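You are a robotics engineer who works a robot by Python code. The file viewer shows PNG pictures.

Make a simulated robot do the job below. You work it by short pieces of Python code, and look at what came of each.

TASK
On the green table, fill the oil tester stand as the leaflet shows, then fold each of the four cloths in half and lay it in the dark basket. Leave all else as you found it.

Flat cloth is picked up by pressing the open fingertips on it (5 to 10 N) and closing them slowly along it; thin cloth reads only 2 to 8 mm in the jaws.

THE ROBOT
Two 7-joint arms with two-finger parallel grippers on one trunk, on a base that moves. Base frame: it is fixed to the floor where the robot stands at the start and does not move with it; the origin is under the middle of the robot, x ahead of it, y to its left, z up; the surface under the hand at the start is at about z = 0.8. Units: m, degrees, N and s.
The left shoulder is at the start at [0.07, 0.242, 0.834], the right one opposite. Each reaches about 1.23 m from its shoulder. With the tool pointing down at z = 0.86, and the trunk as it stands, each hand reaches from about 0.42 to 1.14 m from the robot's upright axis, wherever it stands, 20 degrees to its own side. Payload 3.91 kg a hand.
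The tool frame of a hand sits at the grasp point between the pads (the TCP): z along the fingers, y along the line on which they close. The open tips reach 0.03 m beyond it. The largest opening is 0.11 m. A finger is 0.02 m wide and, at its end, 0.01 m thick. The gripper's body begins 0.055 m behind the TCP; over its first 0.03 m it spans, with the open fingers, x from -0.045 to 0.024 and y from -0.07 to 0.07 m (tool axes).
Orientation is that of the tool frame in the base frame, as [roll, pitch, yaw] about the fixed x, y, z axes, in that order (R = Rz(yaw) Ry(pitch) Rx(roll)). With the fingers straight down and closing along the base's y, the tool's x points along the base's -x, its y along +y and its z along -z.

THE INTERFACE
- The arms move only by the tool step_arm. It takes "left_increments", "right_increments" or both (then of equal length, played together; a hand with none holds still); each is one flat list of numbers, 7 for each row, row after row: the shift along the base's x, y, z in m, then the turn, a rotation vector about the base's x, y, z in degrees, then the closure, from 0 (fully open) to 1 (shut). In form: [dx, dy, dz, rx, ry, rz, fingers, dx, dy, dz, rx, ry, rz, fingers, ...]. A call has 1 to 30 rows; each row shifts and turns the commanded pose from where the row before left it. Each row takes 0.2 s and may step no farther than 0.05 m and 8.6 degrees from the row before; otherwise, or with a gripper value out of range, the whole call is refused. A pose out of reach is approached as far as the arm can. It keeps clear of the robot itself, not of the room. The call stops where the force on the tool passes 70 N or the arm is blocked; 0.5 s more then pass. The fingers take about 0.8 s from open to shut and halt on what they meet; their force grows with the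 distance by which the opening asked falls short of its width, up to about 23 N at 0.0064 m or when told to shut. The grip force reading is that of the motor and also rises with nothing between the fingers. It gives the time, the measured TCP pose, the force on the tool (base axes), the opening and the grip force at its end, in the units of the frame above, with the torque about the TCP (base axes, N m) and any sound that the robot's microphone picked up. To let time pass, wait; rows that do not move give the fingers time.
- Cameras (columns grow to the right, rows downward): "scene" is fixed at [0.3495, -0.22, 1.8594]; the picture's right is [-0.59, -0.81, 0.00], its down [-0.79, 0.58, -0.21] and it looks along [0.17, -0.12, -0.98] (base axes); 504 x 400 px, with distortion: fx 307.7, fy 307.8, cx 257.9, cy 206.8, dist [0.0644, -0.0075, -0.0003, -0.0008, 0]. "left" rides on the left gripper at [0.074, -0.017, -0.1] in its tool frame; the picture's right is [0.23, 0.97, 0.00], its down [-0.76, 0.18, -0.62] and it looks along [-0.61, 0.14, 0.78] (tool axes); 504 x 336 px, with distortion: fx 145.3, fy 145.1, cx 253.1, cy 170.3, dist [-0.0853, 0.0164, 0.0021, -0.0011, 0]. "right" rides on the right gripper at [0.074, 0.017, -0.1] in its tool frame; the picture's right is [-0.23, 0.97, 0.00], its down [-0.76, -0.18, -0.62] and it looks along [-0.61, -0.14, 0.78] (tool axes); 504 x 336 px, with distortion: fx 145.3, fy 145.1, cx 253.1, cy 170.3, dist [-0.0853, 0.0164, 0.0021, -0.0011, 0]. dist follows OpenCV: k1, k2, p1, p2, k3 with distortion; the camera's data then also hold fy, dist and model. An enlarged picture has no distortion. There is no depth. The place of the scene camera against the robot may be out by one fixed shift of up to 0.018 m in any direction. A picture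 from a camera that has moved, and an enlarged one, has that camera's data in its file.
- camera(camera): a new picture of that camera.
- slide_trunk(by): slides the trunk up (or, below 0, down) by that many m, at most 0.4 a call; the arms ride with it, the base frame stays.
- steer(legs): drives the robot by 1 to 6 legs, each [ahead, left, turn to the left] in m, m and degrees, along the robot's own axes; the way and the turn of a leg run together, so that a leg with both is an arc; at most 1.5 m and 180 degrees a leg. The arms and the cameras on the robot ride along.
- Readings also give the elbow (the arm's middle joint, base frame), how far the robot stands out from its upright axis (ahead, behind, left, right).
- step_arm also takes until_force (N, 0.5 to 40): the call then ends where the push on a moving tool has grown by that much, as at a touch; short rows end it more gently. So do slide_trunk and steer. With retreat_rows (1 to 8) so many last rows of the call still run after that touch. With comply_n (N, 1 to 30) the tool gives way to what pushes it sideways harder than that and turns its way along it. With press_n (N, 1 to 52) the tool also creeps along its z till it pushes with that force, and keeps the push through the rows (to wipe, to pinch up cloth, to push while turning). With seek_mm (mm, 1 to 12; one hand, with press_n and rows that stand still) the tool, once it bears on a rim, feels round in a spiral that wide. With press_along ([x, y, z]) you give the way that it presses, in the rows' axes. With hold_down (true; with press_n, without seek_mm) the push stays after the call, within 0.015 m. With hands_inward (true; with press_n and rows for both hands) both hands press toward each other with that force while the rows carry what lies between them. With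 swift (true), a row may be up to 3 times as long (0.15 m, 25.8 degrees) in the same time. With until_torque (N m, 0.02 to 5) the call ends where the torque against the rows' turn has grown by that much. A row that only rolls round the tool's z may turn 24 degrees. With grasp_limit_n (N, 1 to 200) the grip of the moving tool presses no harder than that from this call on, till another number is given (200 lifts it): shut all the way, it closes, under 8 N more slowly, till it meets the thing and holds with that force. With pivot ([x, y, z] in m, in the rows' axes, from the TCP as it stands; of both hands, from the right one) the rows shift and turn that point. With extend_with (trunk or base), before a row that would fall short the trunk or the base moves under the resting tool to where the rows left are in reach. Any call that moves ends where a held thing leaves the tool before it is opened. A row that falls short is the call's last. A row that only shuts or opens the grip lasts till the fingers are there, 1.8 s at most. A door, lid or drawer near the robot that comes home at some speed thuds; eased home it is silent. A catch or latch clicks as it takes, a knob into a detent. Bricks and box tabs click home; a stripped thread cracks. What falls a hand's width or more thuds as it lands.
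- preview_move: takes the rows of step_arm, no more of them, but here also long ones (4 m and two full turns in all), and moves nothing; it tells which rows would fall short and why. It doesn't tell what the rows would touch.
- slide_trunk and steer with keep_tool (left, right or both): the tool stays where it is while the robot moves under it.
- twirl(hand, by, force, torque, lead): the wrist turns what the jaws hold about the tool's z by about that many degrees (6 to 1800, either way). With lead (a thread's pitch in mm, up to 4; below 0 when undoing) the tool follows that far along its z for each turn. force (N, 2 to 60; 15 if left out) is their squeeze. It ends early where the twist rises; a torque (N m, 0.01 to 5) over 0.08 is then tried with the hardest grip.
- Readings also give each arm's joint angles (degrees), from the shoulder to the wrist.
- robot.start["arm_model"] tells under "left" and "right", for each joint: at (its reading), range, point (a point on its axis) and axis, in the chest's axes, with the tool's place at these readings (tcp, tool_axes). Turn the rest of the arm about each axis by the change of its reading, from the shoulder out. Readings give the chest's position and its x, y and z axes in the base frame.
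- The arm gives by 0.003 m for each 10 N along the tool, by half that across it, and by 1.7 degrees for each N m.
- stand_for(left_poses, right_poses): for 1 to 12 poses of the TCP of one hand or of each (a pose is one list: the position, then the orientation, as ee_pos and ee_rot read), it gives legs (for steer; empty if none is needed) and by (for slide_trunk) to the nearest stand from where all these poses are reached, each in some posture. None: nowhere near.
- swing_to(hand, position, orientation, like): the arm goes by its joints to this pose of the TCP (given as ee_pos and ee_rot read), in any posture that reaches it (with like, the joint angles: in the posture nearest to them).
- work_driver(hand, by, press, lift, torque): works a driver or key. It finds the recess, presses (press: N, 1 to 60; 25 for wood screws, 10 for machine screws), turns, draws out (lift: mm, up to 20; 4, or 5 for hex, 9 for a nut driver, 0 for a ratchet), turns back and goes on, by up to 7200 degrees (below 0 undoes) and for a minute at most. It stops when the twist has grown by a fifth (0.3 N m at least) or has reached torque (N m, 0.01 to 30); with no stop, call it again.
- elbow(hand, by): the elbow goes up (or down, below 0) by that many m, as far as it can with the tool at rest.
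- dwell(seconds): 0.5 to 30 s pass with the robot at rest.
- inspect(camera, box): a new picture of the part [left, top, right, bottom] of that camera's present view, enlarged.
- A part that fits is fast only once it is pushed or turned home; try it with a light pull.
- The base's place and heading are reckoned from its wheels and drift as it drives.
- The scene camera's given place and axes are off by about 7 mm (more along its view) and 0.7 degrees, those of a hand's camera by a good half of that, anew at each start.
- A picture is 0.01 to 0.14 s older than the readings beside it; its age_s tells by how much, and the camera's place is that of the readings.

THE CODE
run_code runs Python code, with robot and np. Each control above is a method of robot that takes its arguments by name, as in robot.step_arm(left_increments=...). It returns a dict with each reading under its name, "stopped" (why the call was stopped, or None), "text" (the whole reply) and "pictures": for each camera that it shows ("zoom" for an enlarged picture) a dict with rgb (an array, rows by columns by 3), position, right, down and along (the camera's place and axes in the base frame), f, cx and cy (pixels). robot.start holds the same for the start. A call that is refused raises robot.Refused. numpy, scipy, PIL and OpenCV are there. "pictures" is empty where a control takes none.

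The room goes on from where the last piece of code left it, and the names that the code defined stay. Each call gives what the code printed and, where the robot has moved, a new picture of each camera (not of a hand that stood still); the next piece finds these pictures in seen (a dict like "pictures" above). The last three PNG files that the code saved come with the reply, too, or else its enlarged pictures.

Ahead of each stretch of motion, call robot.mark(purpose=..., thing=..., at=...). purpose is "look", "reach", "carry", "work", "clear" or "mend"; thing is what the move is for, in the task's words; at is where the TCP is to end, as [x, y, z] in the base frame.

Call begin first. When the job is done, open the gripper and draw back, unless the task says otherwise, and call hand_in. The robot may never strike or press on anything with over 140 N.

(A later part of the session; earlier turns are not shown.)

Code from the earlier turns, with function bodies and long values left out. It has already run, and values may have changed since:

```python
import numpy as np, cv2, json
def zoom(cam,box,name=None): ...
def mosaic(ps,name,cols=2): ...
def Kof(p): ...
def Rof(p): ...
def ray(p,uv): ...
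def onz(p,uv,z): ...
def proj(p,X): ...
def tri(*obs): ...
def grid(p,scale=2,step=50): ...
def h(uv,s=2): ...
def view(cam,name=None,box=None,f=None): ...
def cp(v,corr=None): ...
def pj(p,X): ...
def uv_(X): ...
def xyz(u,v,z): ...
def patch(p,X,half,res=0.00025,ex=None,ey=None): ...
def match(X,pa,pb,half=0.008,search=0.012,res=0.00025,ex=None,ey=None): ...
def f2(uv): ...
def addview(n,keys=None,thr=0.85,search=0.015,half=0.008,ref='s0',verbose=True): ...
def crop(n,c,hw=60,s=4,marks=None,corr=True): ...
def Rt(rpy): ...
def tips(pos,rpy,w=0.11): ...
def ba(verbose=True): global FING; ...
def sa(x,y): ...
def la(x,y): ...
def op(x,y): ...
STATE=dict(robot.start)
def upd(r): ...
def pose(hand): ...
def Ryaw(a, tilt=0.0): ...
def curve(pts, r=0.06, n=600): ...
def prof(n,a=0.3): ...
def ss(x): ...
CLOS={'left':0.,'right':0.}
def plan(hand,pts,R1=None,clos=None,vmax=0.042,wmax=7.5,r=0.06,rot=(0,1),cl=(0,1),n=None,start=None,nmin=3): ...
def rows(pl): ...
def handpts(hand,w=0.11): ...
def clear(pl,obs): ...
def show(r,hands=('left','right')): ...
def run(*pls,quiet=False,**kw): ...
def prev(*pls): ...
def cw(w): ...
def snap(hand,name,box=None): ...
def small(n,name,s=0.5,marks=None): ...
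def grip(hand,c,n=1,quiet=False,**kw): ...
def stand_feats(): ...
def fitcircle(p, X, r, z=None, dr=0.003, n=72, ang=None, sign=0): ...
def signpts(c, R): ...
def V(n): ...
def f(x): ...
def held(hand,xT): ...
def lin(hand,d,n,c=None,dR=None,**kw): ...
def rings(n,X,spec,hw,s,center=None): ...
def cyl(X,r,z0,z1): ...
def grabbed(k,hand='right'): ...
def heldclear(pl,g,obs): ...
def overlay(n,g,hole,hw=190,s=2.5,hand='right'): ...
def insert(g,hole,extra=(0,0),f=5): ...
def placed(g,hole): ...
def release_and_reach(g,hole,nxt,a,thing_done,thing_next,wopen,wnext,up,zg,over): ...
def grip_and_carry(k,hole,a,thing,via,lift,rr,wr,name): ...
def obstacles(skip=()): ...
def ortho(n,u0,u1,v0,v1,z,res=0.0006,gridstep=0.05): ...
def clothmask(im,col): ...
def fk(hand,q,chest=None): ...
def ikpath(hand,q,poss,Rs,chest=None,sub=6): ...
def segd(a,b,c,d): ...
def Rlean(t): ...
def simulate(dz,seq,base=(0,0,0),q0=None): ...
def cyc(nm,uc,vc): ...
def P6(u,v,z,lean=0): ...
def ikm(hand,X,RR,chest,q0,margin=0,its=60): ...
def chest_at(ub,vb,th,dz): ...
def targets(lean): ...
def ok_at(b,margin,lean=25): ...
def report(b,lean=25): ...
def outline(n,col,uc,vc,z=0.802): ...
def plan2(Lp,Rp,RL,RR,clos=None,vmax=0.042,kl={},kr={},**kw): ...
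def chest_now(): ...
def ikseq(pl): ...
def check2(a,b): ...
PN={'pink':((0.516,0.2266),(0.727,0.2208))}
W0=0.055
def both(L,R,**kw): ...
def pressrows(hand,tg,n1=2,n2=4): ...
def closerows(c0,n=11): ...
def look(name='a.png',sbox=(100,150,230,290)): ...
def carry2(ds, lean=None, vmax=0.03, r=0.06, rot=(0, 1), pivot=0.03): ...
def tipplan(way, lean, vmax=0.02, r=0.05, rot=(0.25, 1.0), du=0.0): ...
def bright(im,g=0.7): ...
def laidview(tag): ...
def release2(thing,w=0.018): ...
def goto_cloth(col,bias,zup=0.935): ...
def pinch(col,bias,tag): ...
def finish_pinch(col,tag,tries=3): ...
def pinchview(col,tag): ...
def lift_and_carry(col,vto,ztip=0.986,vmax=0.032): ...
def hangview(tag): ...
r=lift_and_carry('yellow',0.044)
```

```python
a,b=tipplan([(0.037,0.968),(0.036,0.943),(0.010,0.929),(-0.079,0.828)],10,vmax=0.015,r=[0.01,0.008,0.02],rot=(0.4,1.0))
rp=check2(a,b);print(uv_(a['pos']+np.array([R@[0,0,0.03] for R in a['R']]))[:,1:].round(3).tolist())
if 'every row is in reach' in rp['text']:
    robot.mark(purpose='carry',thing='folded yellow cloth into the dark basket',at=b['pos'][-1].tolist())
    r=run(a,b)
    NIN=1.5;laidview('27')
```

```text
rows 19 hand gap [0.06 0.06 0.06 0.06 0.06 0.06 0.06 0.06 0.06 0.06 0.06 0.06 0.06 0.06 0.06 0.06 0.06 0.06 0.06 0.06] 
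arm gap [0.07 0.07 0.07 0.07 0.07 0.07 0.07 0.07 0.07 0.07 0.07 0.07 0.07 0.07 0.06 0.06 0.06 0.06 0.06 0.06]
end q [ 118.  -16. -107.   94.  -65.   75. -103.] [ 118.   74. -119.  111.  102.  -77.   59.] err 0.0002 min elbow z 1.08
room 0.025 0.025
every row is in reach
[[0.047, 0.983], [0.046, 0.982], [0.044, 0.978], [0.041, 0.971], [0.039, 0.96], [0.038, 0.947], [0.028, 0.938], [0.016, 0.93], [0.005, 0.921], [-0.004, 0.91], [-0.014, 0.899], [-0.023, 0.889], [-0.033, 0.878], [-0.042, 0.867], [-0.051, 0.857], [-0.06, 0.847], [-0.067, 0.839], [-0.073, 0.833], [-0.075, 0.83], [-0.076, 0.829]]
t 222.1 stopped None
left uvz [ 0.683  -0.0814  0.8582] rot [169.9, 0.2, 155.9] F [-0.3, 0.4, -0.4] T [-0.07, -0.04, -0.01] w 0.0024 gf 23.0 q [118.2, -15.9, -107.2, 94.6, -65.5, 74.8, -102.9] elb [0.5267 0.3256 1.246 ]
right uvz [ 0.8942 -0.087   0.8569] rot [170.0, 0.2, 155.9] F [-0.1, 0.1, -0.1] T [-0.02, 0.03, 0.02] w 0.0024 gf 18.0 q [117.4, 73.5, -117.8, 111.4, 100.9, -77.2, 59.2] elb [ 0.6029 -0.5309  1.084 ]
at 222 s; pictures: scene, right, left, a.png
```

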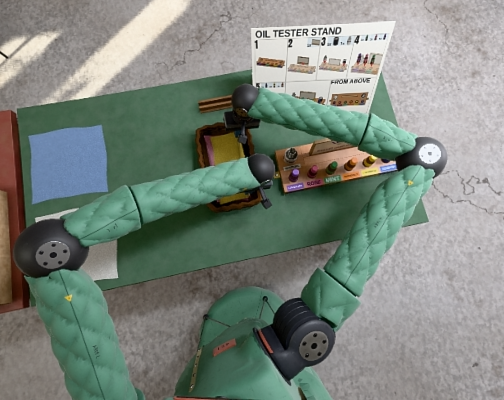

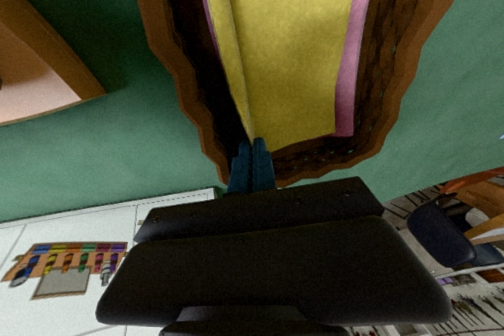

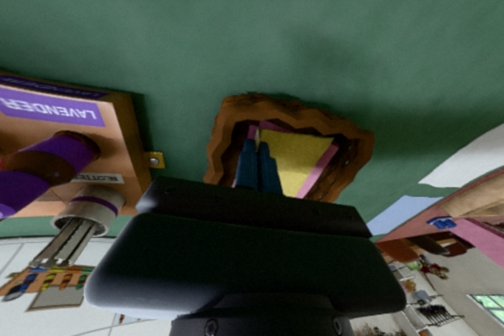

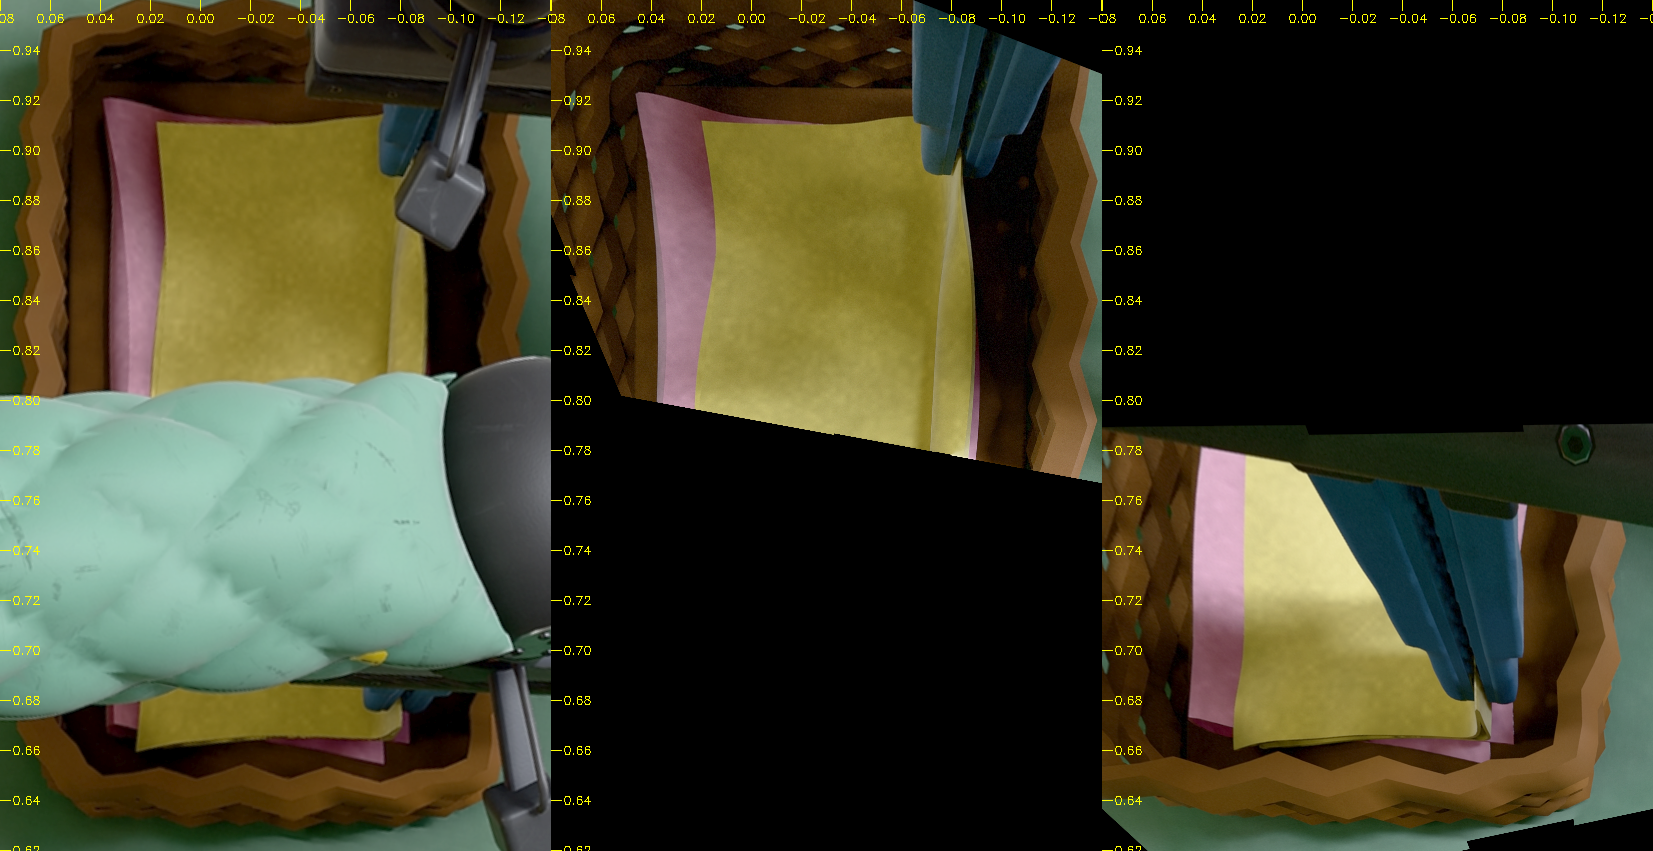

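```python
r=release2('yellow cloth in the basket',0.016)
def goto_cloth(col,bias,zup=0.94):
    (un,vn),(uf,vf)=PN[col];L=[];
    for h_,(u,v) in(('left',(un,vn+bias)),('right',(uf,vf+bias))):
        p,R=pose(h_);z=R[:,2];up=p-z*(zup-p[2])/abs(z[2]);up[:2]=p[:2]+0.4*(up[:2]-p[:2])
        L.append([up,xyz(u,v,0.915),xyz(u,v,0.838)])
    return plan2(L[0],L[1],Ryaw(0),Ryaw(0),cw(W0),r=[0.035,0.05],rot=(0.2,0.7),cl=(0.3,0.75),vmax=0.042)
a,b=goto_cloth('white',-0.005)
rp=check2(a,b)
if 'every row is in reach' in rp['text']:
    robot.mark(purpose='reach',thing='white cloth',at=b['pos'][-1].tolist())
    r=run(a,b)
    view('scene','s28',box=[185,110,275,220]);mosaic([bright(ortho('s28',0.62,0.96,-0.14,0.08,0.816,0.0004,0.02))],'a.png',1)
```

```text
t 222.6 stopped None
left uvz [ 0.6834 -0.0816  0.8575] rot [169.9, 0.1, 155.9] F [-0.2, 0.2, -0.5] T [-0.02, -0.03, -0.01] w 0.0165 gf 0.1 q [118.1, -15.9, -107.2, 94.5, -65.5, 74.8, -103.0] elb [0.5267 0.3256 1.245 ]
right uvz [ 0.8948 -0.0874  0.857 ] rot [170.0, 0.1, 155.9] F [-0.1, 0.0, -0.3] T [0.0, 0.0, 0.02] w 0.0165 gf 0.0 q [117.4, 73.5, -117.8, 111.3, 101.0, -77.2, 59.1] elb [ 0.6029 -0.5309  1.084 ]
["left joints allow a turn about the tool's z of: [70.0, -60.0]", "right joints allow a turn about the tool's z of: [110.0, -230.0]"]
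rows 24 hand gap [0.05 0.05 0.05 0.05 0.05 0.05 0.05 0.05 0.05 0.05 0.05 0.05 0.05 0.05 0.05 0.06 0.06 0.06 0.06 0.05 0.05 0.05 0.05 0.05 0.05] 
arm gap [0.06 0.06 0.06 0.06 0.06 0.06 0.06 0.06 0.06 0.06 0.06 0.06 0.06 0.06 0.06 0.06 0.06 0.06 0.06 0.06 0.06 0.06 0.06 0.06 0.06]
end q [ 119.   57. -121.  129.  -82.   76. -137.] [ 108.    9. -112.   87.  109.  -73.   96.] err 0.0003 min elbow z 1.07
room 0.017 0.016
every row is in reach
t 228.5 stopped None
left uvz [0.5145 0.5152 0.8384] rot [-179.9, 0.1, 155.6] F [-0.7, -0.1, 0.2] T [0.03, -0.09, 0.0] w 0.0554 gf 0.0 q [118.9, 55.8, -120.7, 129.5, -82.1, 75.2, -135.9] elb [0.1327 0.8192 1.157 ]
right uvz [0.7255 0.5098 0.8379] rot [179.8, 0.0, 155.6] F [-0.5, -0.4, -0.2] T [0.06, -0.07, 0.01] w 0.0554 gf 0.1 q [108.2, 10.1, -111.6, 87.9, 108.8, -72.7, 96.2] elb [0.7317 0.0198 1.169 ]
at 229 s; pictures: scene, right, left, a.png
```

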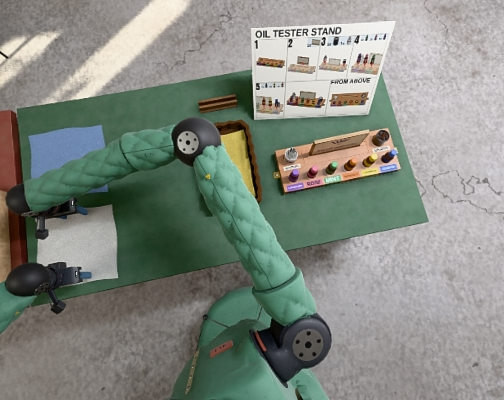

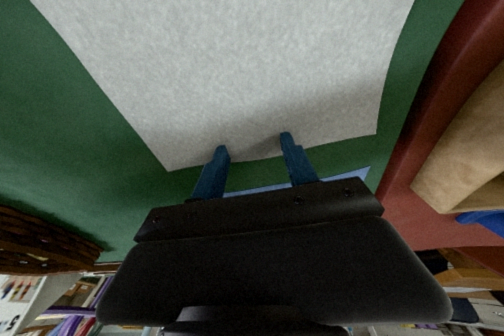

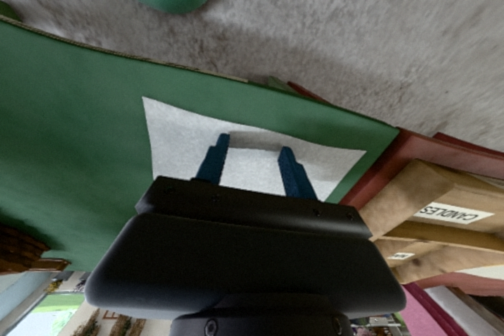

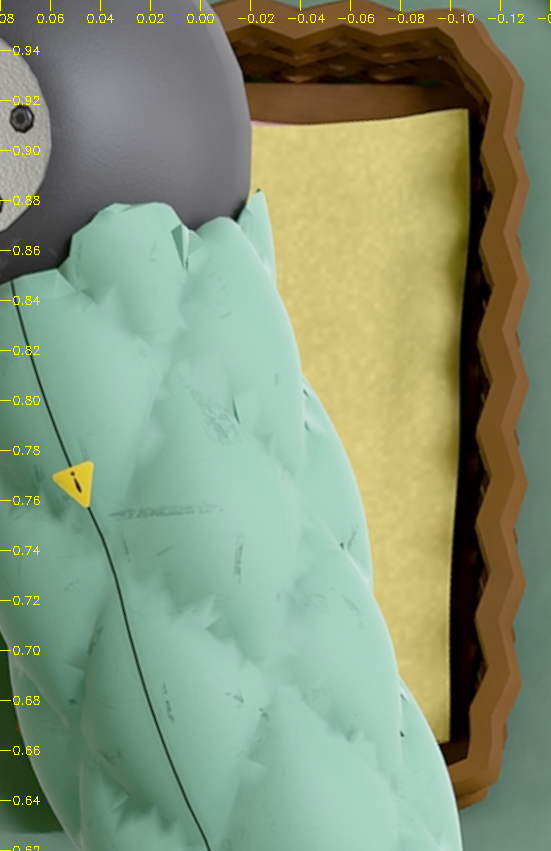

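```python
def pinch(col,bias,tag):
    (un,vn),(uf,vf)=PN[col]
    robot.mark(purpose='work',thing='pinch up the %s cloth on its middle line'%col,at=xyz(uf,vf+bias,0.831).tolist())
    r=both(pressrows('left',xyz(un,vn+bias,0.834),1,3),pressrows('right',xyz(uf,vf+bias,0.834),1,3),press_n=7)
    for k in range(3):
        w=max(STATE['left_grip_width'],STATE['right_grip_width'])
        if min(STATE['left_wrist_force'][2],STATE['right_wrist_force'][2])<4.5:
            for h_ in('left','right'): CLOS[h_]=cw(STATE[h_+'_grip_width'])
            both(pressrows('left',pose('left')[0],1,2),pressrows('right',pose('right')[0],1,2),press_n=7)
        n=max(1,int((w-0.008)/0.005))
        rw=[[0,0,0,0,0,0,cw(x)] for x in np.linspace(w,0.008,n+1)[1:]]
        r=both(rw,rw,press_n=7)
        if not r['stopped']: break
    if not r['stopped']:
        r=both([[0,0,0,0,0,0,1.0]],[[0,0,0,0,0,0,1.0]])
    pinchview(col,tag);return r
r=pinch('white',-0.005,'29')
```

```text
t 229.5 stopped None
left uvz [0.5145 0.5156 0.8317] rot [-180.0, 0.1, 155.6] F [-1.1, -0.1, 7.9] T [0.11, 0.05, 0.0] w 0.0554 gf 0.0 q [118.1, 55.7, -120.9, 129.3, -82.9, 74.8, -135.8] elb [0.1349 0.8191 1.153 ]
right uvz [0.7255 0.5104 0.8317] rot [179.9, 0.1, 155.6] F [-1.6, -1.4, 6.9] T [0.01, -0.07, 0.0] w 0.0554 gf 0.1 q [107.6, 9.9, -111.7, 87.6, 108.4, -72.7, 96.1] elb [0.7327 0.0225 1.164 ]
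["left joints allow a turn about the tool's z of: [30.0, -310.0]", "right joints allow a turn about the tool's z of: [80.0, -270.0]"]
t 234.0 stopped stopped in row 9 (left hand): the held thing left the tool; the commanded pose is now the measured one
left uvz [0.5153 0.517  0.8319] rot [179.9, 0.0, 155.5] F [-0.6, 1.6, 2.8] T [0.02, -0.03, -0.01] w 0.0081 gf 0.1 q [118.0, 55.8, -120.7, 129.3, -82.9, 75.2, -135.9] elb [0.1349 0.8191 1.1521]
right uvz [0.7257 0.5117 0.8329] rot [179.8, -0.1, 155.8] F [0.4, 2.3, 1.5] T [0.07, -0.07, 0.0] w 0.0084 gf 4.7 q [107.5, 10.0, -111.4, 87.6, 108.4, -72.8, 95.9] elb [0.7331 0.0216 1.163 ]
["left joints allow a turn about the tool's z of: [30.0, -310.0]", "right joints allow a turn about the tool's z of: [80.0, -270.0]", 'stopped in row 9 (left hand): the held thing left the tool; the commanded pose is now the measured one']
t 234.8 stopped None
left uvz [0.5152 0.5167 0.8318] rot [179.8, 0.1, 155.5] F [1.1, 3.4, 5.5] T [0.06, -0.06, -0.01] w 0.0081 gf 0.1 q [118.0, 55.7, -120.7, 129.3, -83.0, 75.1, -135.9] elb [0.1349 0.8191 1.1521]
right uvz [0.7254 0.5113 0.8317] rot [179.9, -0.1, 155.8] F [-1.6, -0.7, 6.3] T [0.03, -0.03, 0.0] w 0.0075 gf 0.9 q [107.4, 10.0, -111.4, 87.6, 108.3, -72.8, 95.9] elb [0.7331 0.0216 1.162 ]
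["left joints allow a turn about the tool's z of: [30.0, -310.0]", "right joints allow a turn about the tool's z of: [80.0, -270.0]"]
t 235.2 stopped None
left uvz [0.5152 0.5167 0.8318] rot [179.8, 0.1, 155.5] F [0.5, 3.4, 6.5] T [0.07, -0.05, -0.01] w 0.0081 gf 0.1 q [117.9, 55.7, -120.7, 129.3, -83.0, 75.1, -135.9] elb [0.1358 0.8195 1.152 ]
right uvz [0.7254 0.5114 0.8317] rot [179.9, -0.1, 155.8] F [-2.1, -1.0, 6.2] T [0.01, -0.02, -0.01] w 0.0075 gf 0.6 q [107.4, 9.9, -111.4, 87.5, 108.3, -72.8, 95.9] elb [0.7331 0.0216 1.162 ]
["left joints allow a turn about the tool's z of: [30.0, -310.0]", "right joints allow a turn about the tool's z of: [80.0, -270.0]"]
t 235.8 stopped None
left uvz [0.5154 0.5169 0.8317] rot [179.8, 0.0, 155.5] F [-1.1, 1.2, 6.7] T [0.02, -0.01, 0.01] w 0.0026 gf 14.3 q [117.9, 55.7, -120.7, 129.2, -82.9, 75.2, -136.0] elb [0.1358 0.8195 1.152 ]
right uvz [0.7253 0.5117 0.8318] rot [180.0, -0.1, 155.7] F [-2.1, 0.1, 7.1] T [0.02, -0.07, -0.04] w 0.0026 gf 18.0 q [107.4, 9.8, -111.4, 87.4, 108.4, -72.9, 95.9] elb [0.7327 0.0225 1.162 ]
["left joints allow a turn about the tool's z of: [30.0, -310.0]", "right joints allow a turn about the tool's z of: [80.0, -270.0]"]
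at 236 s; pictures: scene, right, left, a.png
```

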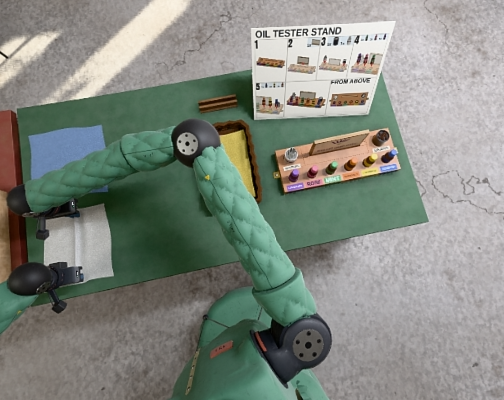

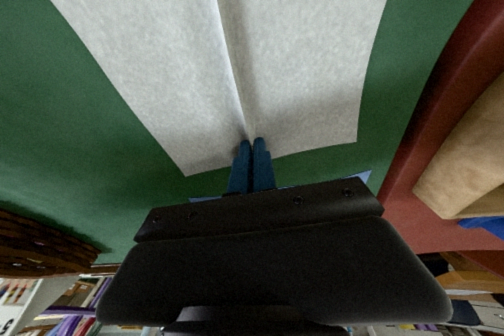

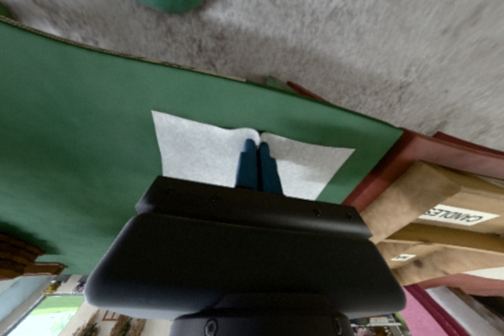

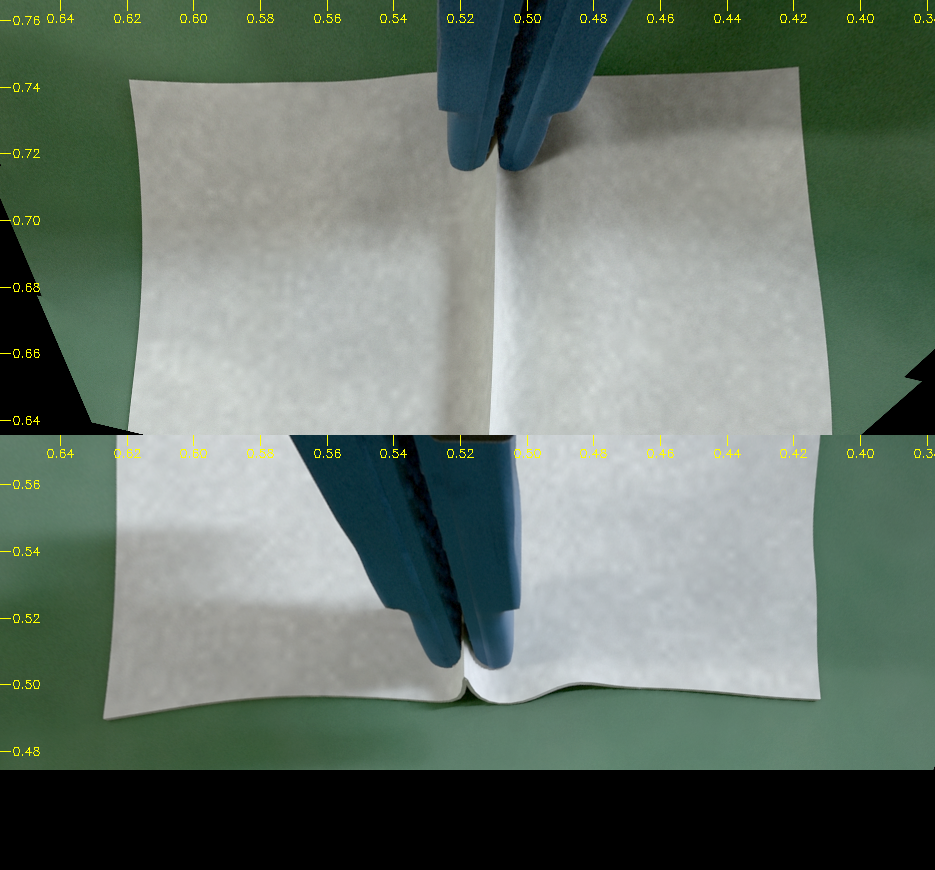

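```python
r=lift_and_carry('white',-0.095,ztip=0.99,vmax=0.04)
hangview('30')
mosaic([bright(ortho('l30',0.62,0.96,-0.14,0.08,0.816,0.0004,0.02))],'c.png',1)
snap('right','r31',box=[200,0,380,170]);snap('left','l31',box=[210,70,370,200])
mosaic([bright(ortho(n,0.62,0.96,-0.14,0.08,0.816,0.0004,0.02)) for n in('s30','r31','l31')],'c.png',3)
```

```text
rows 27 hand gap [0.05 0.05 0.05 0.05 0.05 0.05 0.05 0.05 0.05 0.05 0.05 0.05 0.05 0.05 0.05 0.05 0.05 0.05 0.05 0.05 0.05 0.05 0.05 0.05 0.05 0.05 0.05 0.05] 
arm gap [0.06 0.06 0.06 0.06 0.06 0.06 0.06 0.06 0.06 0.06 0.06 0.06 0.06 0.06 0.06 0.06 0.06 0.06 0.06 0.06 0.06 0.06 0.06 0.06 0.06 0.05 0.05 0.05]
end q [ 126.  -11.  -99.   91.  -53.   76. -110.] [ 127.   70. -113.  107.  105.  -98.   60.] err 0.0002 min elbow z 1.13
room 0.14 0.128
every row is in reach
t 242.4 stopped None
left uvz [ 0.6834 -0.0922  1.017 ] rot [179.8, 0.0, 155.5] F [0.7, -0.6, -0.2] T [0.02, -0.03, 0.01] w 0.0026 gf 14.2 q [126.0, -10.2, -98.8, 92.4, -54.7, 75.4, -109.3] elb [0.4824 0.3605 1.318 ]
right uvz [ 0.8943 -0.0977  1.0167] rot [179.9, -0.2, 155.8] F [-1.5, 0.1, -0.1] T [0.05, -0.06, 0.01] w 0.0026 gf 17.3 q [126.9, 69.1, -112.7, 107.1, 105.3, -97.7, 60.7] elb [ 0.6114 -0.5084  1.137 ]
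at 243 s; pictures: scene, right, left, a.png, c.png
```

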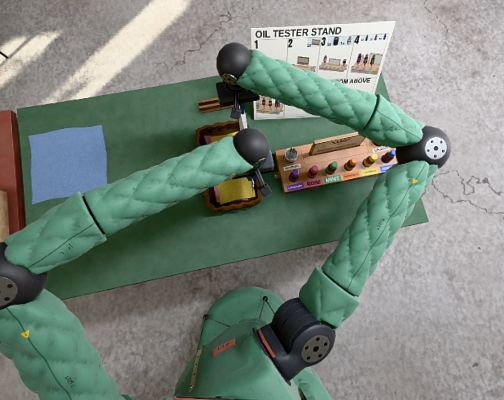

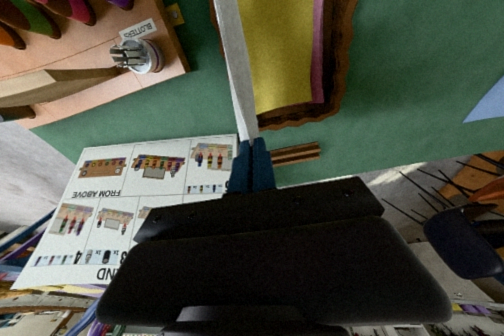

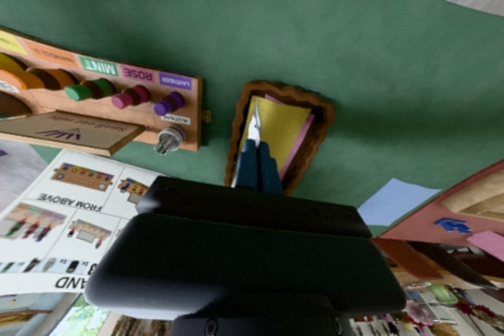

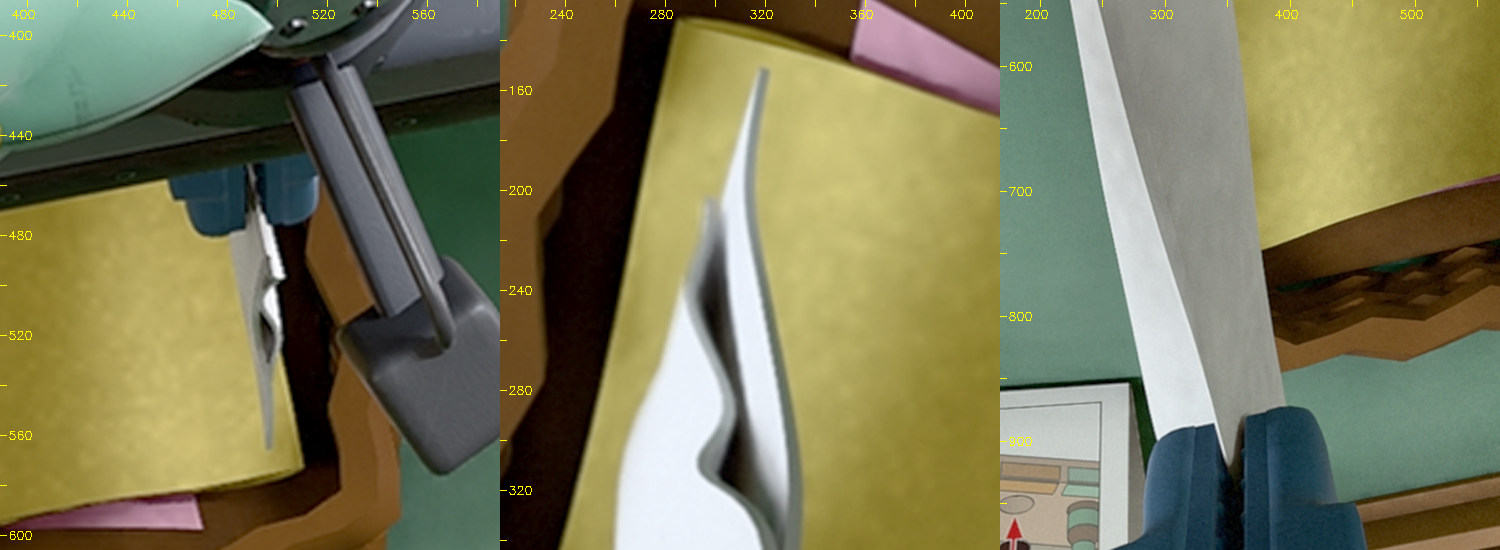

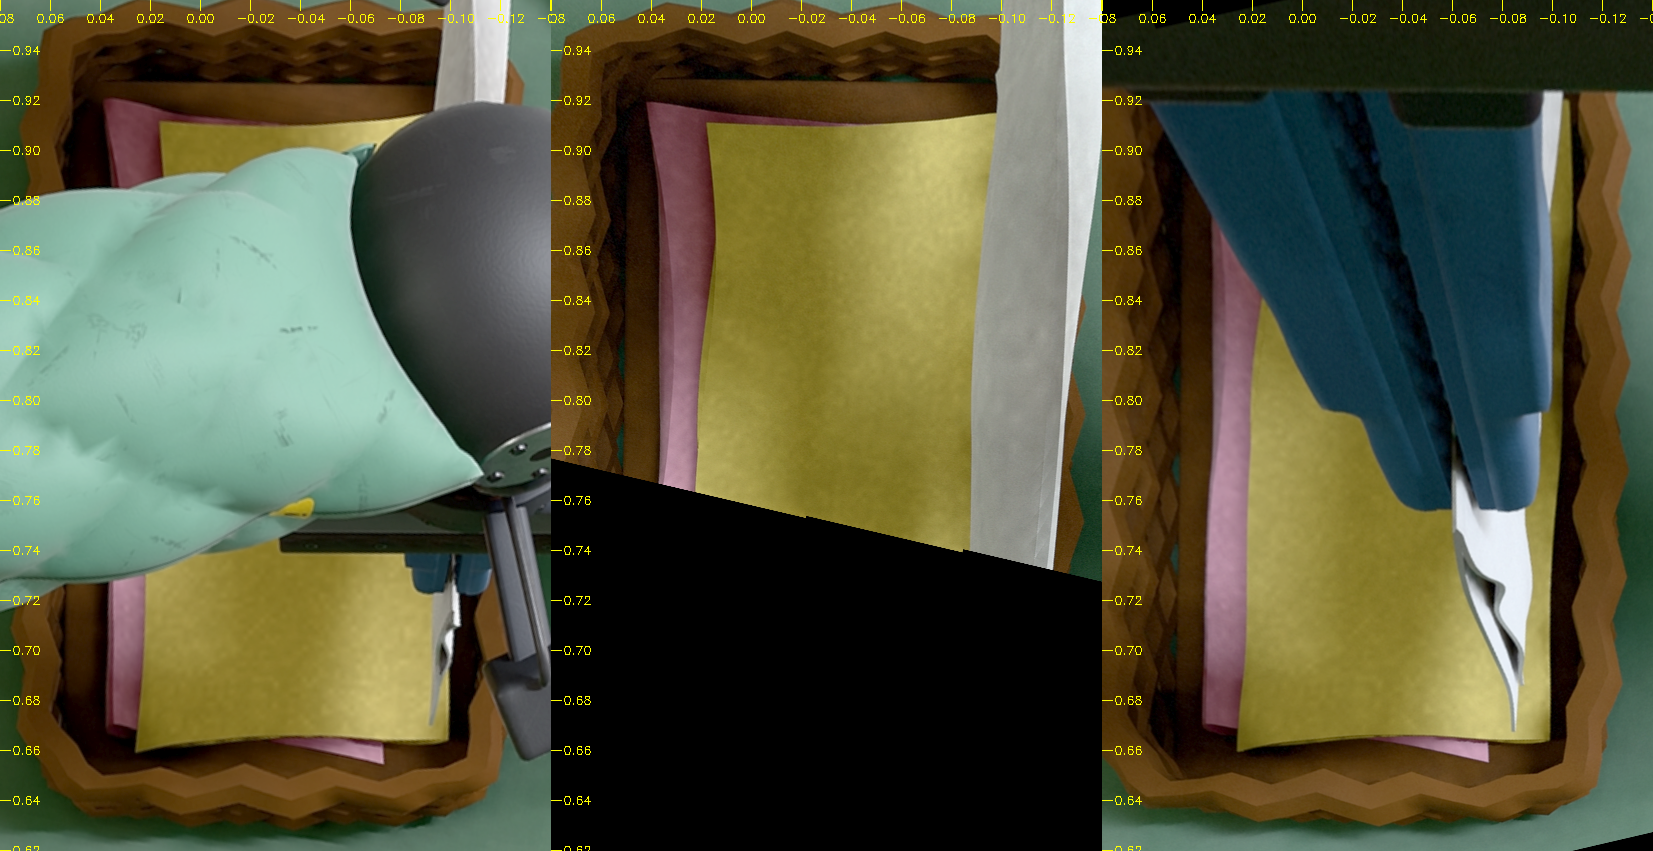

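```python
X,e=tri((V('s30'),(497,565)),(V('l30'),(319,151)));print(uv_(X),e)
X,e=tri((V('s30'),(510,573)),(V('l30'),(286,132)));print('yellow fold',uv_(X),e)
a,b=tipplan([(-0.098,0.965),(-0.098,0.933),(-0.069,0.920),(0.018,0.837)],-12,vmax=0.015,r=[0.01,0.008,0.02],rot=(0.4,1.0))
rp=check2(a,b);print(uv_(a['pos']+np.array([R@[0,0,0.03] for R in a['R']]))[:,1:].round(3).tolist())
if 'every row is in reach' in rp['text']:
    robot.mark(purpose='carry',thing='folded white cloth into the dark basket',at=b['pos'][-1].tolist())
    r=run(a,b)
    NIN=2.5;laidview('32')
```

```text
[ 0.6569 -0.0905  0.8705] [0.0002, 0.0002]
yellow fold [ 0.6633 -0.0986  0.8202] [0.0001, 0.0001]
rows 19 hand gap [0.06 0.06 0.06 0.06 0.06 0.06 0.06 0.06 0.06 0.06 0.06 0.06 0.06 0.06 0.06 0.06 0.06 0.06 0.06 0.06] 
arm gap [0.05 0.05 0.05 0.05 0.06 0.06 0.06 0.06 0.06 0.06 0.06 0.06 0.06 0.06 0.06 0.06 0.06 0.06 0.06 0.06]
end q [ 115.    3. -108.  107.  -65.   57. -110.] [ 116.   55. -119.  107.   98.  -90.   72.] err 0.0003 min elbow z 1.11
room 0.027 0.028
every row is in reach
[[-0.092, 0.987], [-0.092, 0.986], [-0.093, 0.981], [-0.094, 0.974], [-0.095, 0.963], [-0.095, 0.949], [-0.094, 0.935], [-0.082, 0.927], [-0.07, 0.921], [-0.058, 0.912], [-0.048, 0.903], [-0.037, 0.893], [-0.027, 0.883], [-0.017, 0.873], [-0.006, 0.863], [0.003, 0.854], [0.011, 0.846], [0.017, 0.841], [0.02, 0.838], [0.021, 0.837]]
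t 247.3 stopped None
left uvz [0.6831 0.0265 0.8665] rot [-168.1, 0.1, 155.9] F [1.1, -0.5, -0.2] T [0.04, 0.05, 0.0] w 0.0026 gf 14.3 q [115.0, 2.7, -108.0, 106.9, -65.7, 56.7, -109.6] elb [0.4933 0.4992 1.233 ]
right uvz [0.8937 0.0217 0.8658] rot [-168.2, 0.1, 155.6] F [-1.1, -0.7, -0.4] T [0.15, -0.05, -0.01] w 0.0026 gf 17.8 q [116.0, 54.9, -118.7, 107.3, 97.8, -90.3, 72.3] elb [ 0.6942 -0.3954  1.146 ]
at 247 s; pictures: scene, right, left, a.png
```

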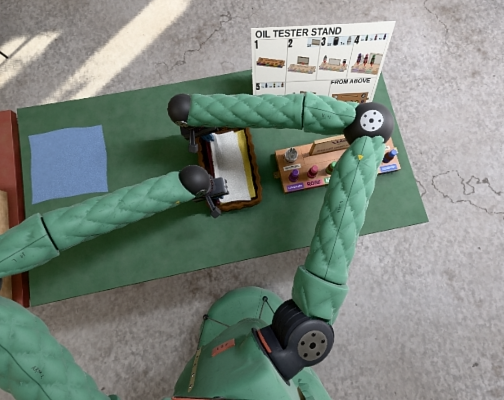

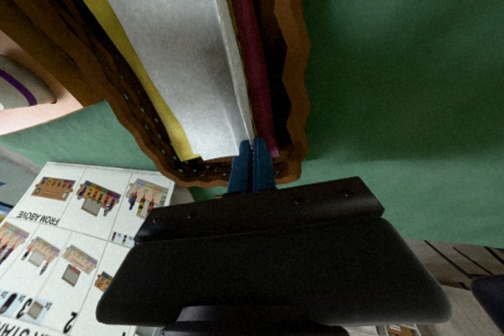

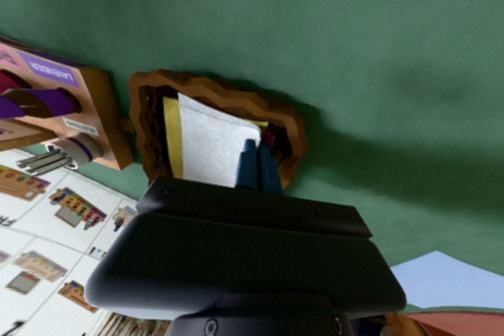

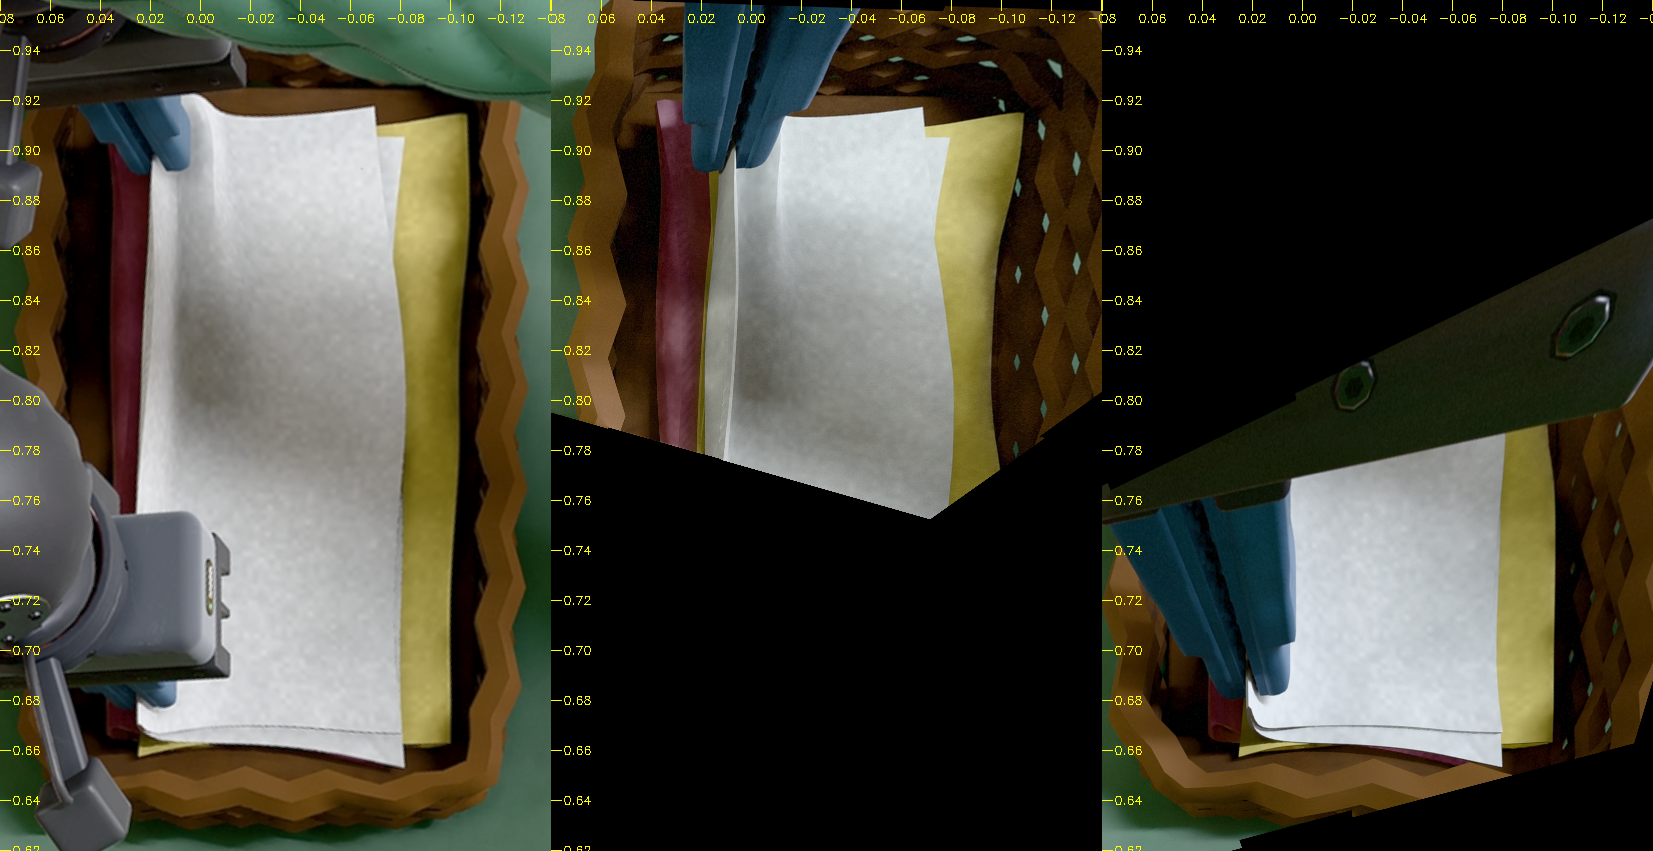

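```python
r=release2('white cloth in the basket',0.018)
a,b=goto_cloth('blue',0.007,zup=0.945)
rp=check2(a,b)
if 'every row is in reach' in rp['text']:
    robot.mark(purpose='reach',thing='blue cloth',at=b['pos'][-1].tolist())
    r=run(a,b)
    view('scene','s33',box=[185,110,275,220]);mosaic([bright(ortho('s33',0.62,0.96,-0.14,0.08,0.82,0.0004,0.02))],'a.png',1)
```

```text
t 247.9 stopped None
left uvz [0.6826 0.0268 0.8667] rot [-167.7, -0.1, 155.9] F [0.4, -0.3, 0.1] T [0.06, 0.06, -0.01] w 0.0176 gf 0.1 q [114.8, 2.9, -107.8, 107.0, -65.6, 56.5, -109.8] elb [0.4929 0.5024 1.231 ]
right uvz [0.8933 0.0215 0.8661] rot [-168.2, 0.0, 155.6] F [-0.1, -0.7, -0.4] T [0.09, -0.02, 0.0] w 0.0176 gf 0.0 q [116.0, 55.0, -118.6, 107.3, 97.9, -90.4, 72.3] elb [ 0.6946 -0.3963  1.146 ]
["left joints allow a turn about the tool's z of: [60.0, -180.0]", "right joints allow a turn about the tool's z of: [100.0, -240.0]"]
rows 21 hand gap [0.05 0.05 0.05 0.05 0.05 0.05 0.05 0.05 0.05 0.05 0.05 0.05 0.05 0.05 0.05 0.05 0.05 0.05 0.05 0.05 0.05 0.05] 
arm gap [0.06 0.06 0.06 0.06 0.06 0.06 0.06 0.06 0.06 0.06 0.06 0.06 0.06 0.06 0.06 0.06 0.06 0.05 0.05 0.05 0.05 0.05]
end q [ 110.   30. -118.   88.  -72.   74. -153.] [  96.   -1. -108.   32.  109.  -86.   56.] err 0.0003 min elbow z 1.05
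room 0.019 0.02
every row is in reach
t 253.2 stopped None
left uvz [0.8145 0.5275 0.8379] rot [-180.0, 0.2, 155.7] F [-0.1, 0.1, -0.1] T [-0.01, -0.01, 0.0] w 0.0546 gf 0.2 q [110.6, 29.7, -118.1, 88.7, -71.8, 73.2, -152.3] elb [0.3585 0.7127 1.168 ]
right uvz [1.0256 0.5248 0.8386] rot [-179.7, 0.2, 155.7] F [-0.2, 0.0, -0.6] T [0.0, -0.02, 0.01] w 0.0546 gf 0.2 q [96.5, -0.5, -106.7, 33.4, 107.0, -85.8, 56.8] elb [0.7101 0.121  1.063 ]
at 253 s; pictures: scene, right, left, a.png
```

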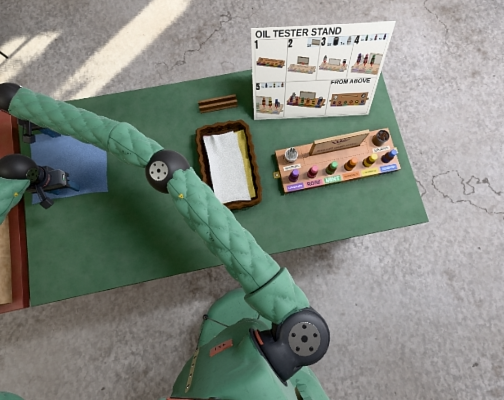

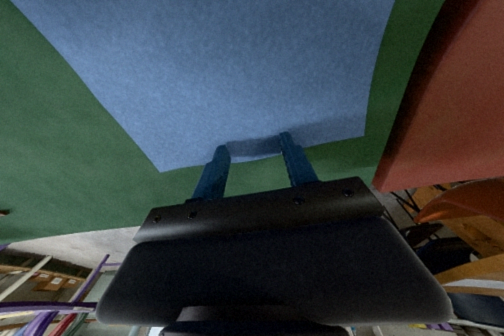

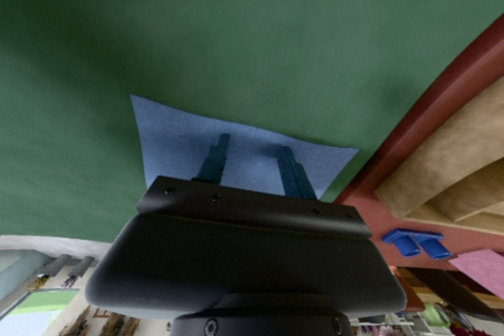

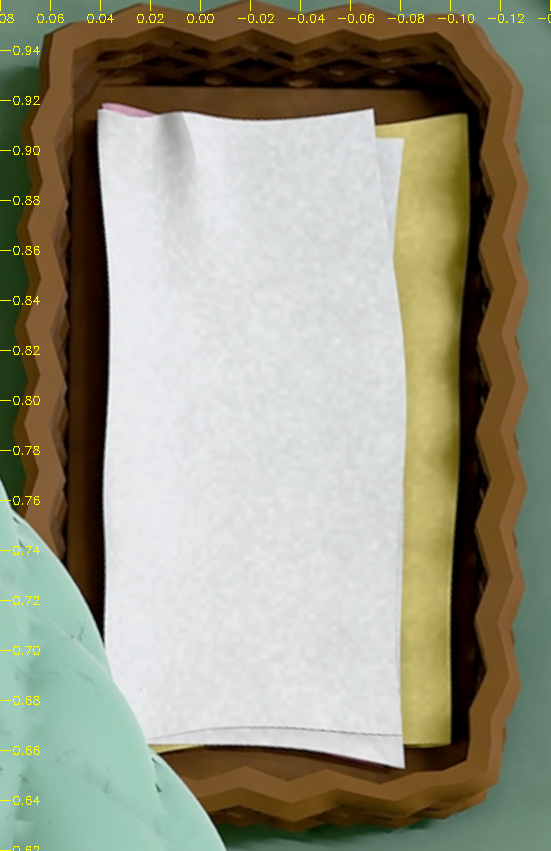

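```python
def pinch(col,bias,tag):
    (un,vn),(uf,vf)=PN[col]
    robot.mark(purpose='work',thing='pinch up the %s cloth on its middle line'%col,at=xyz(uf,vf+bias,0.831).tolist())
    r=both(pressrows('left',xyz(un,vn+bias,0.834),1,3),pressrows('right',xyz(uf,vf+bias,0.834),1,3),press_n=7)
    for k in range(4):
        w=max(STATE['left_grip_width'],STATE['right_grip_width'])
        if w<0.011: break
        if min(STATE['left_wrist_force'][2],STATE['right_wrist_force'][2])<4.5:
            for h_ in('left','right'): CLOS[h_]=cw(STATE[h_+'_grip_width'])
            both(pressrows('left',pose('left')[0],1,2),pressrows('right',pose('right')[0],1,2),press_n=7)
        n=max(1,int((w-0.008)/0.005))
        rw=[[0,0,0,0,0,0,cw(x)] for x in np.linspace(w,0.008,n+1)[1:]]
        r=both(rw,rw,press_n=7)
    if max(STATE['left_grip_width'],STATE['right_grip_width'])<0.011:
        r=both([[0,0,0,0,0,0,1.0]],[[0,0,0,0,0,0,1.0]])
    pinchview(col,tag);return r
r=pinch('blue',0.007,'34')
```

```text
t 254.2 stopped None
left uvz [0.8141 0.5292 0.8318] rot [-180.0, 0.1, 155.7] F [-2.5, 0.7, 8.5] T [0.04, 0.01, 0.02] w 0.0546 gf 0.1 q [110.0, 29.7, -118.1, 88.4, -72.1, 73.0, -152.4] elb [0.3603 0.7135 1.1631]
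right uvz [1.0253 0.5228 0.8318] rot [180.0, 0.5, 155.6] F [2.6, 0.6, 8.4] T [0.1, -0.15, 0.02] w 0.0548 gf 0.2 q [96.0, -0.1, -106.5, 34.0, 106.4, -85.0, 57.1] elb [0.7127 0.1177 1.059 ]
["left joints allow a turn about the tool's z of: [20.0, -330.0]", "right joints allow a turn about the tool's z of: [120.0, -220.0]"]
t 258.4 stopped None
left uvz [0.8145 0.529  0.8318] rot [-179.9, 0.3, 155.7] F [1.2, -1.6, 5.9] T [0.02, -0.08, 0.01] w 0.013 gf 14.0 q [109.9, 29.8, -117.9, 88.5, -72.3, 73.0, -152.4] elb [0.3599 0.7144 1.162 ]
right uvz [1.0254 0.5229 0.8319] rot [-179.9, 0.3, 155.8] F [-2.8, -0.3, 7.1] T [0.04, 0.04, 0.01] w 0.0088 gf 3.4 q [95.9, -0.3, -106.2, 33.7, 106.2, -85.4, 56.7] elb [0.7123 0.1186 1.058 ]
["left joints allow a turn about the tool's z of: [20.0, -330.0]", "right joints allow a turn about the tool's z of: [120.0, -220.0]"]
t 258.9 stopped None
left uvz [0.8145 0.5289 0.8318] rot [-180.0, 0.3, 155.7] F [1.0, -1.3, 8.4] T [0.03, -0.06, 0.02] w 0.013 gf 14.5 q [109.9, 29.8, -117.9, 88.5, -72.3, 73.0, -152.4] elb [0.3599 0.7144 1.162 ]
right uvz [1.0253 0.5228 0.8319] rot [-179.9, 0.3, 155.9] F [-2.1, -0.3, 6.2] T [0.03, 0.03, 0.01] w 0.0088 gf 3.3 q [95.9, -0.3, -106.2, 33.7, 106.2, -85.4, 56.7] elb [0.7123 0.1186 1.058 ]
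["left joints allow a turn about the tool's z of: [20.0, -330.0]", "right joints allow a turn about the tool's z of: [120.0, -220.0]"]
t 259.4 stopped None
left uvz [0.8145 0.529  0.8318] rot [-180.0, 0.3, 155.7] F [1.3, -1.4, 5.4] T [0.01, -0.08, 0.02] w 0.013 gf 14.3 q [109.9, 29.8, -117.9, 88.4, -72.3, 73.0, -152.4] elb [0.3599 0.7144 1.162 ]
right uvz [1.0253 0.5228 0.8319] rot [-179.9, 0.3, 155.9] F [-2.9, -0.5, 7.7] T [0.03, 0.05, 0.01] w 0.0088 gf 3.2 q [95.8, -0.3, -106.2, 33.6, 106.2, -85.4, 56.7] elb [0.7119 0.1195 1.058 ]
["left joints allow a turn about the tool's z of: [20.0, -330.0]", "right joints allow a turn about the tool's z of: [120.0, -220.0]"]
t 259.8 stopped None
left uvz [0.8145 0.5289 0.8318] rot [-180.0, 0.3, 155.7] F [1.1, -0.9, 8.6] T [0.05, -0.07, 0.01] w 0.013 gf 14.3 q [109.9, 29.8, -117.9, 88.4, -72.3, 73.0, -152.4] elb [0.3599 0.7144 1.162 ]
right uvz [1.0253 0.5228 0.8319] rot [-179.9, 0.3, 155.9] F [-2.1, -0.4, 6.1] T [0.02, 0.02, 0.01] w 0.0088 gf 3.3 q [95.9, -0.3, -106.2, 33.7, 106.2, -85.4, 56.7] elb [0.7119 0.1195 1.058 ]
["left joints allow a turn about the tool's z of: [20.0, -330.0]", "right joints allow a turn about the tool's z of: [120.0, -220.0]"]
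at 260 s; pictures: scene, right, left, a.png
```

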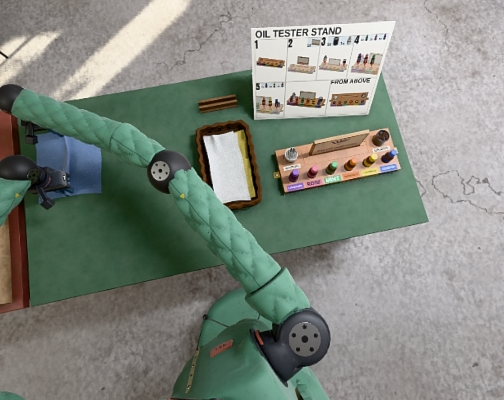

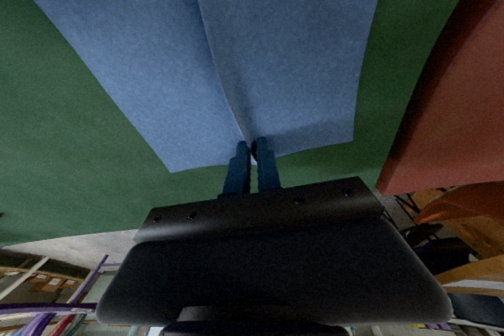

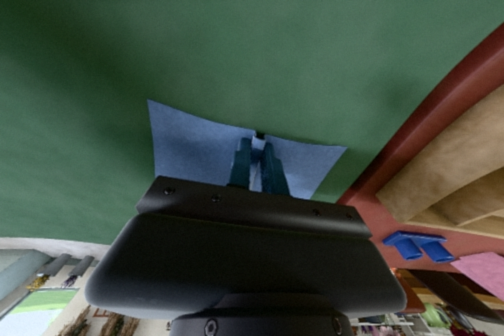

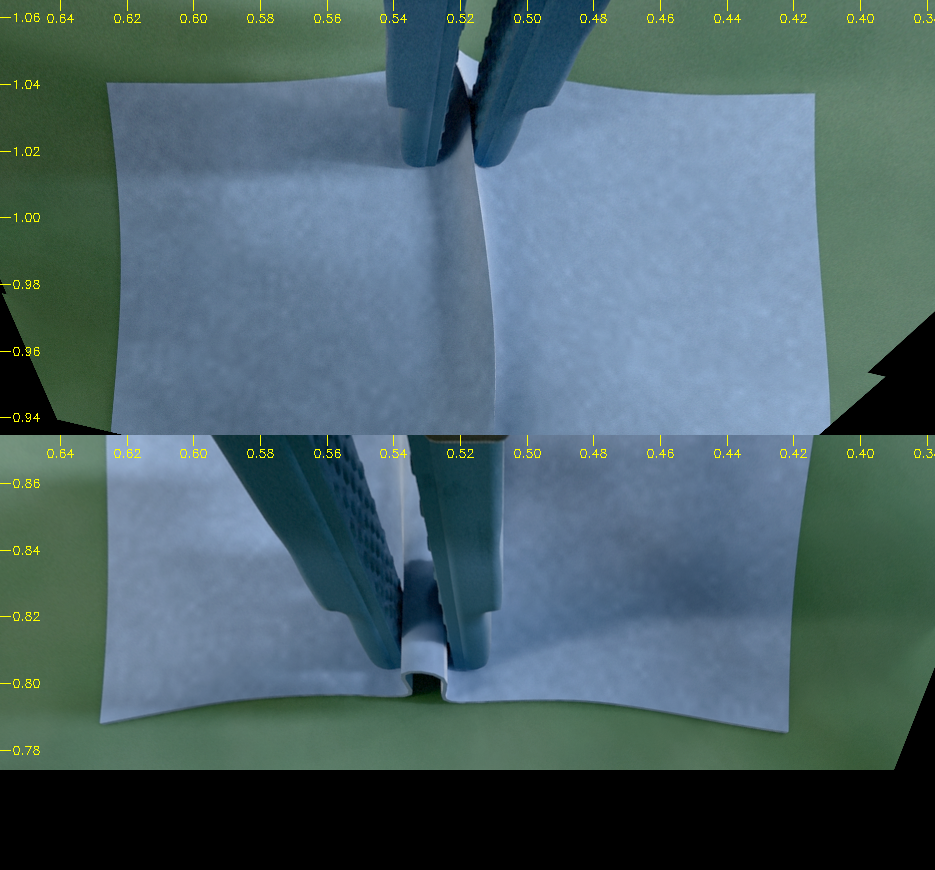

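```python
r=both([[0,0,0,0,0,0,1.0]],[[0,0,0,0,0,0,1.0]])
pinchview('blue','35')
```

```text
t 265.0 stopped None
left uvz [0.8144 0.5291 0.8318] rot [-179.9, 0.4, 155.7] F [0.9, -0.9, 8.0] T [0.05, -0.07, 0.01] w 0.0123 gf 23.1 q [109.8, 29.9, -117.8, 88.5, -72.3, 72.9, -152.4] elb [0.3599 0.7144 1.161 ]
right uvz [1.0253 0.5228 0.8319] rot [-179.9, 0.3, 155.8] F [-2.5, -0.4, 6.9] T [0.03, 0.03, 0.01] w 0.0088 gf 3.6 q [95.8, -0.3, -106.2, 33.6, 106.2, -85.4, 56.7] elb [0.7119 0.1195 1.058 ]
["left joints allow a turn about the tool's z of: [20.0, -330.0]", "right joints allow a turn about the tool's z of: [120.0, -220.0]"]
at 265 s; pictures: scene, a.png
```

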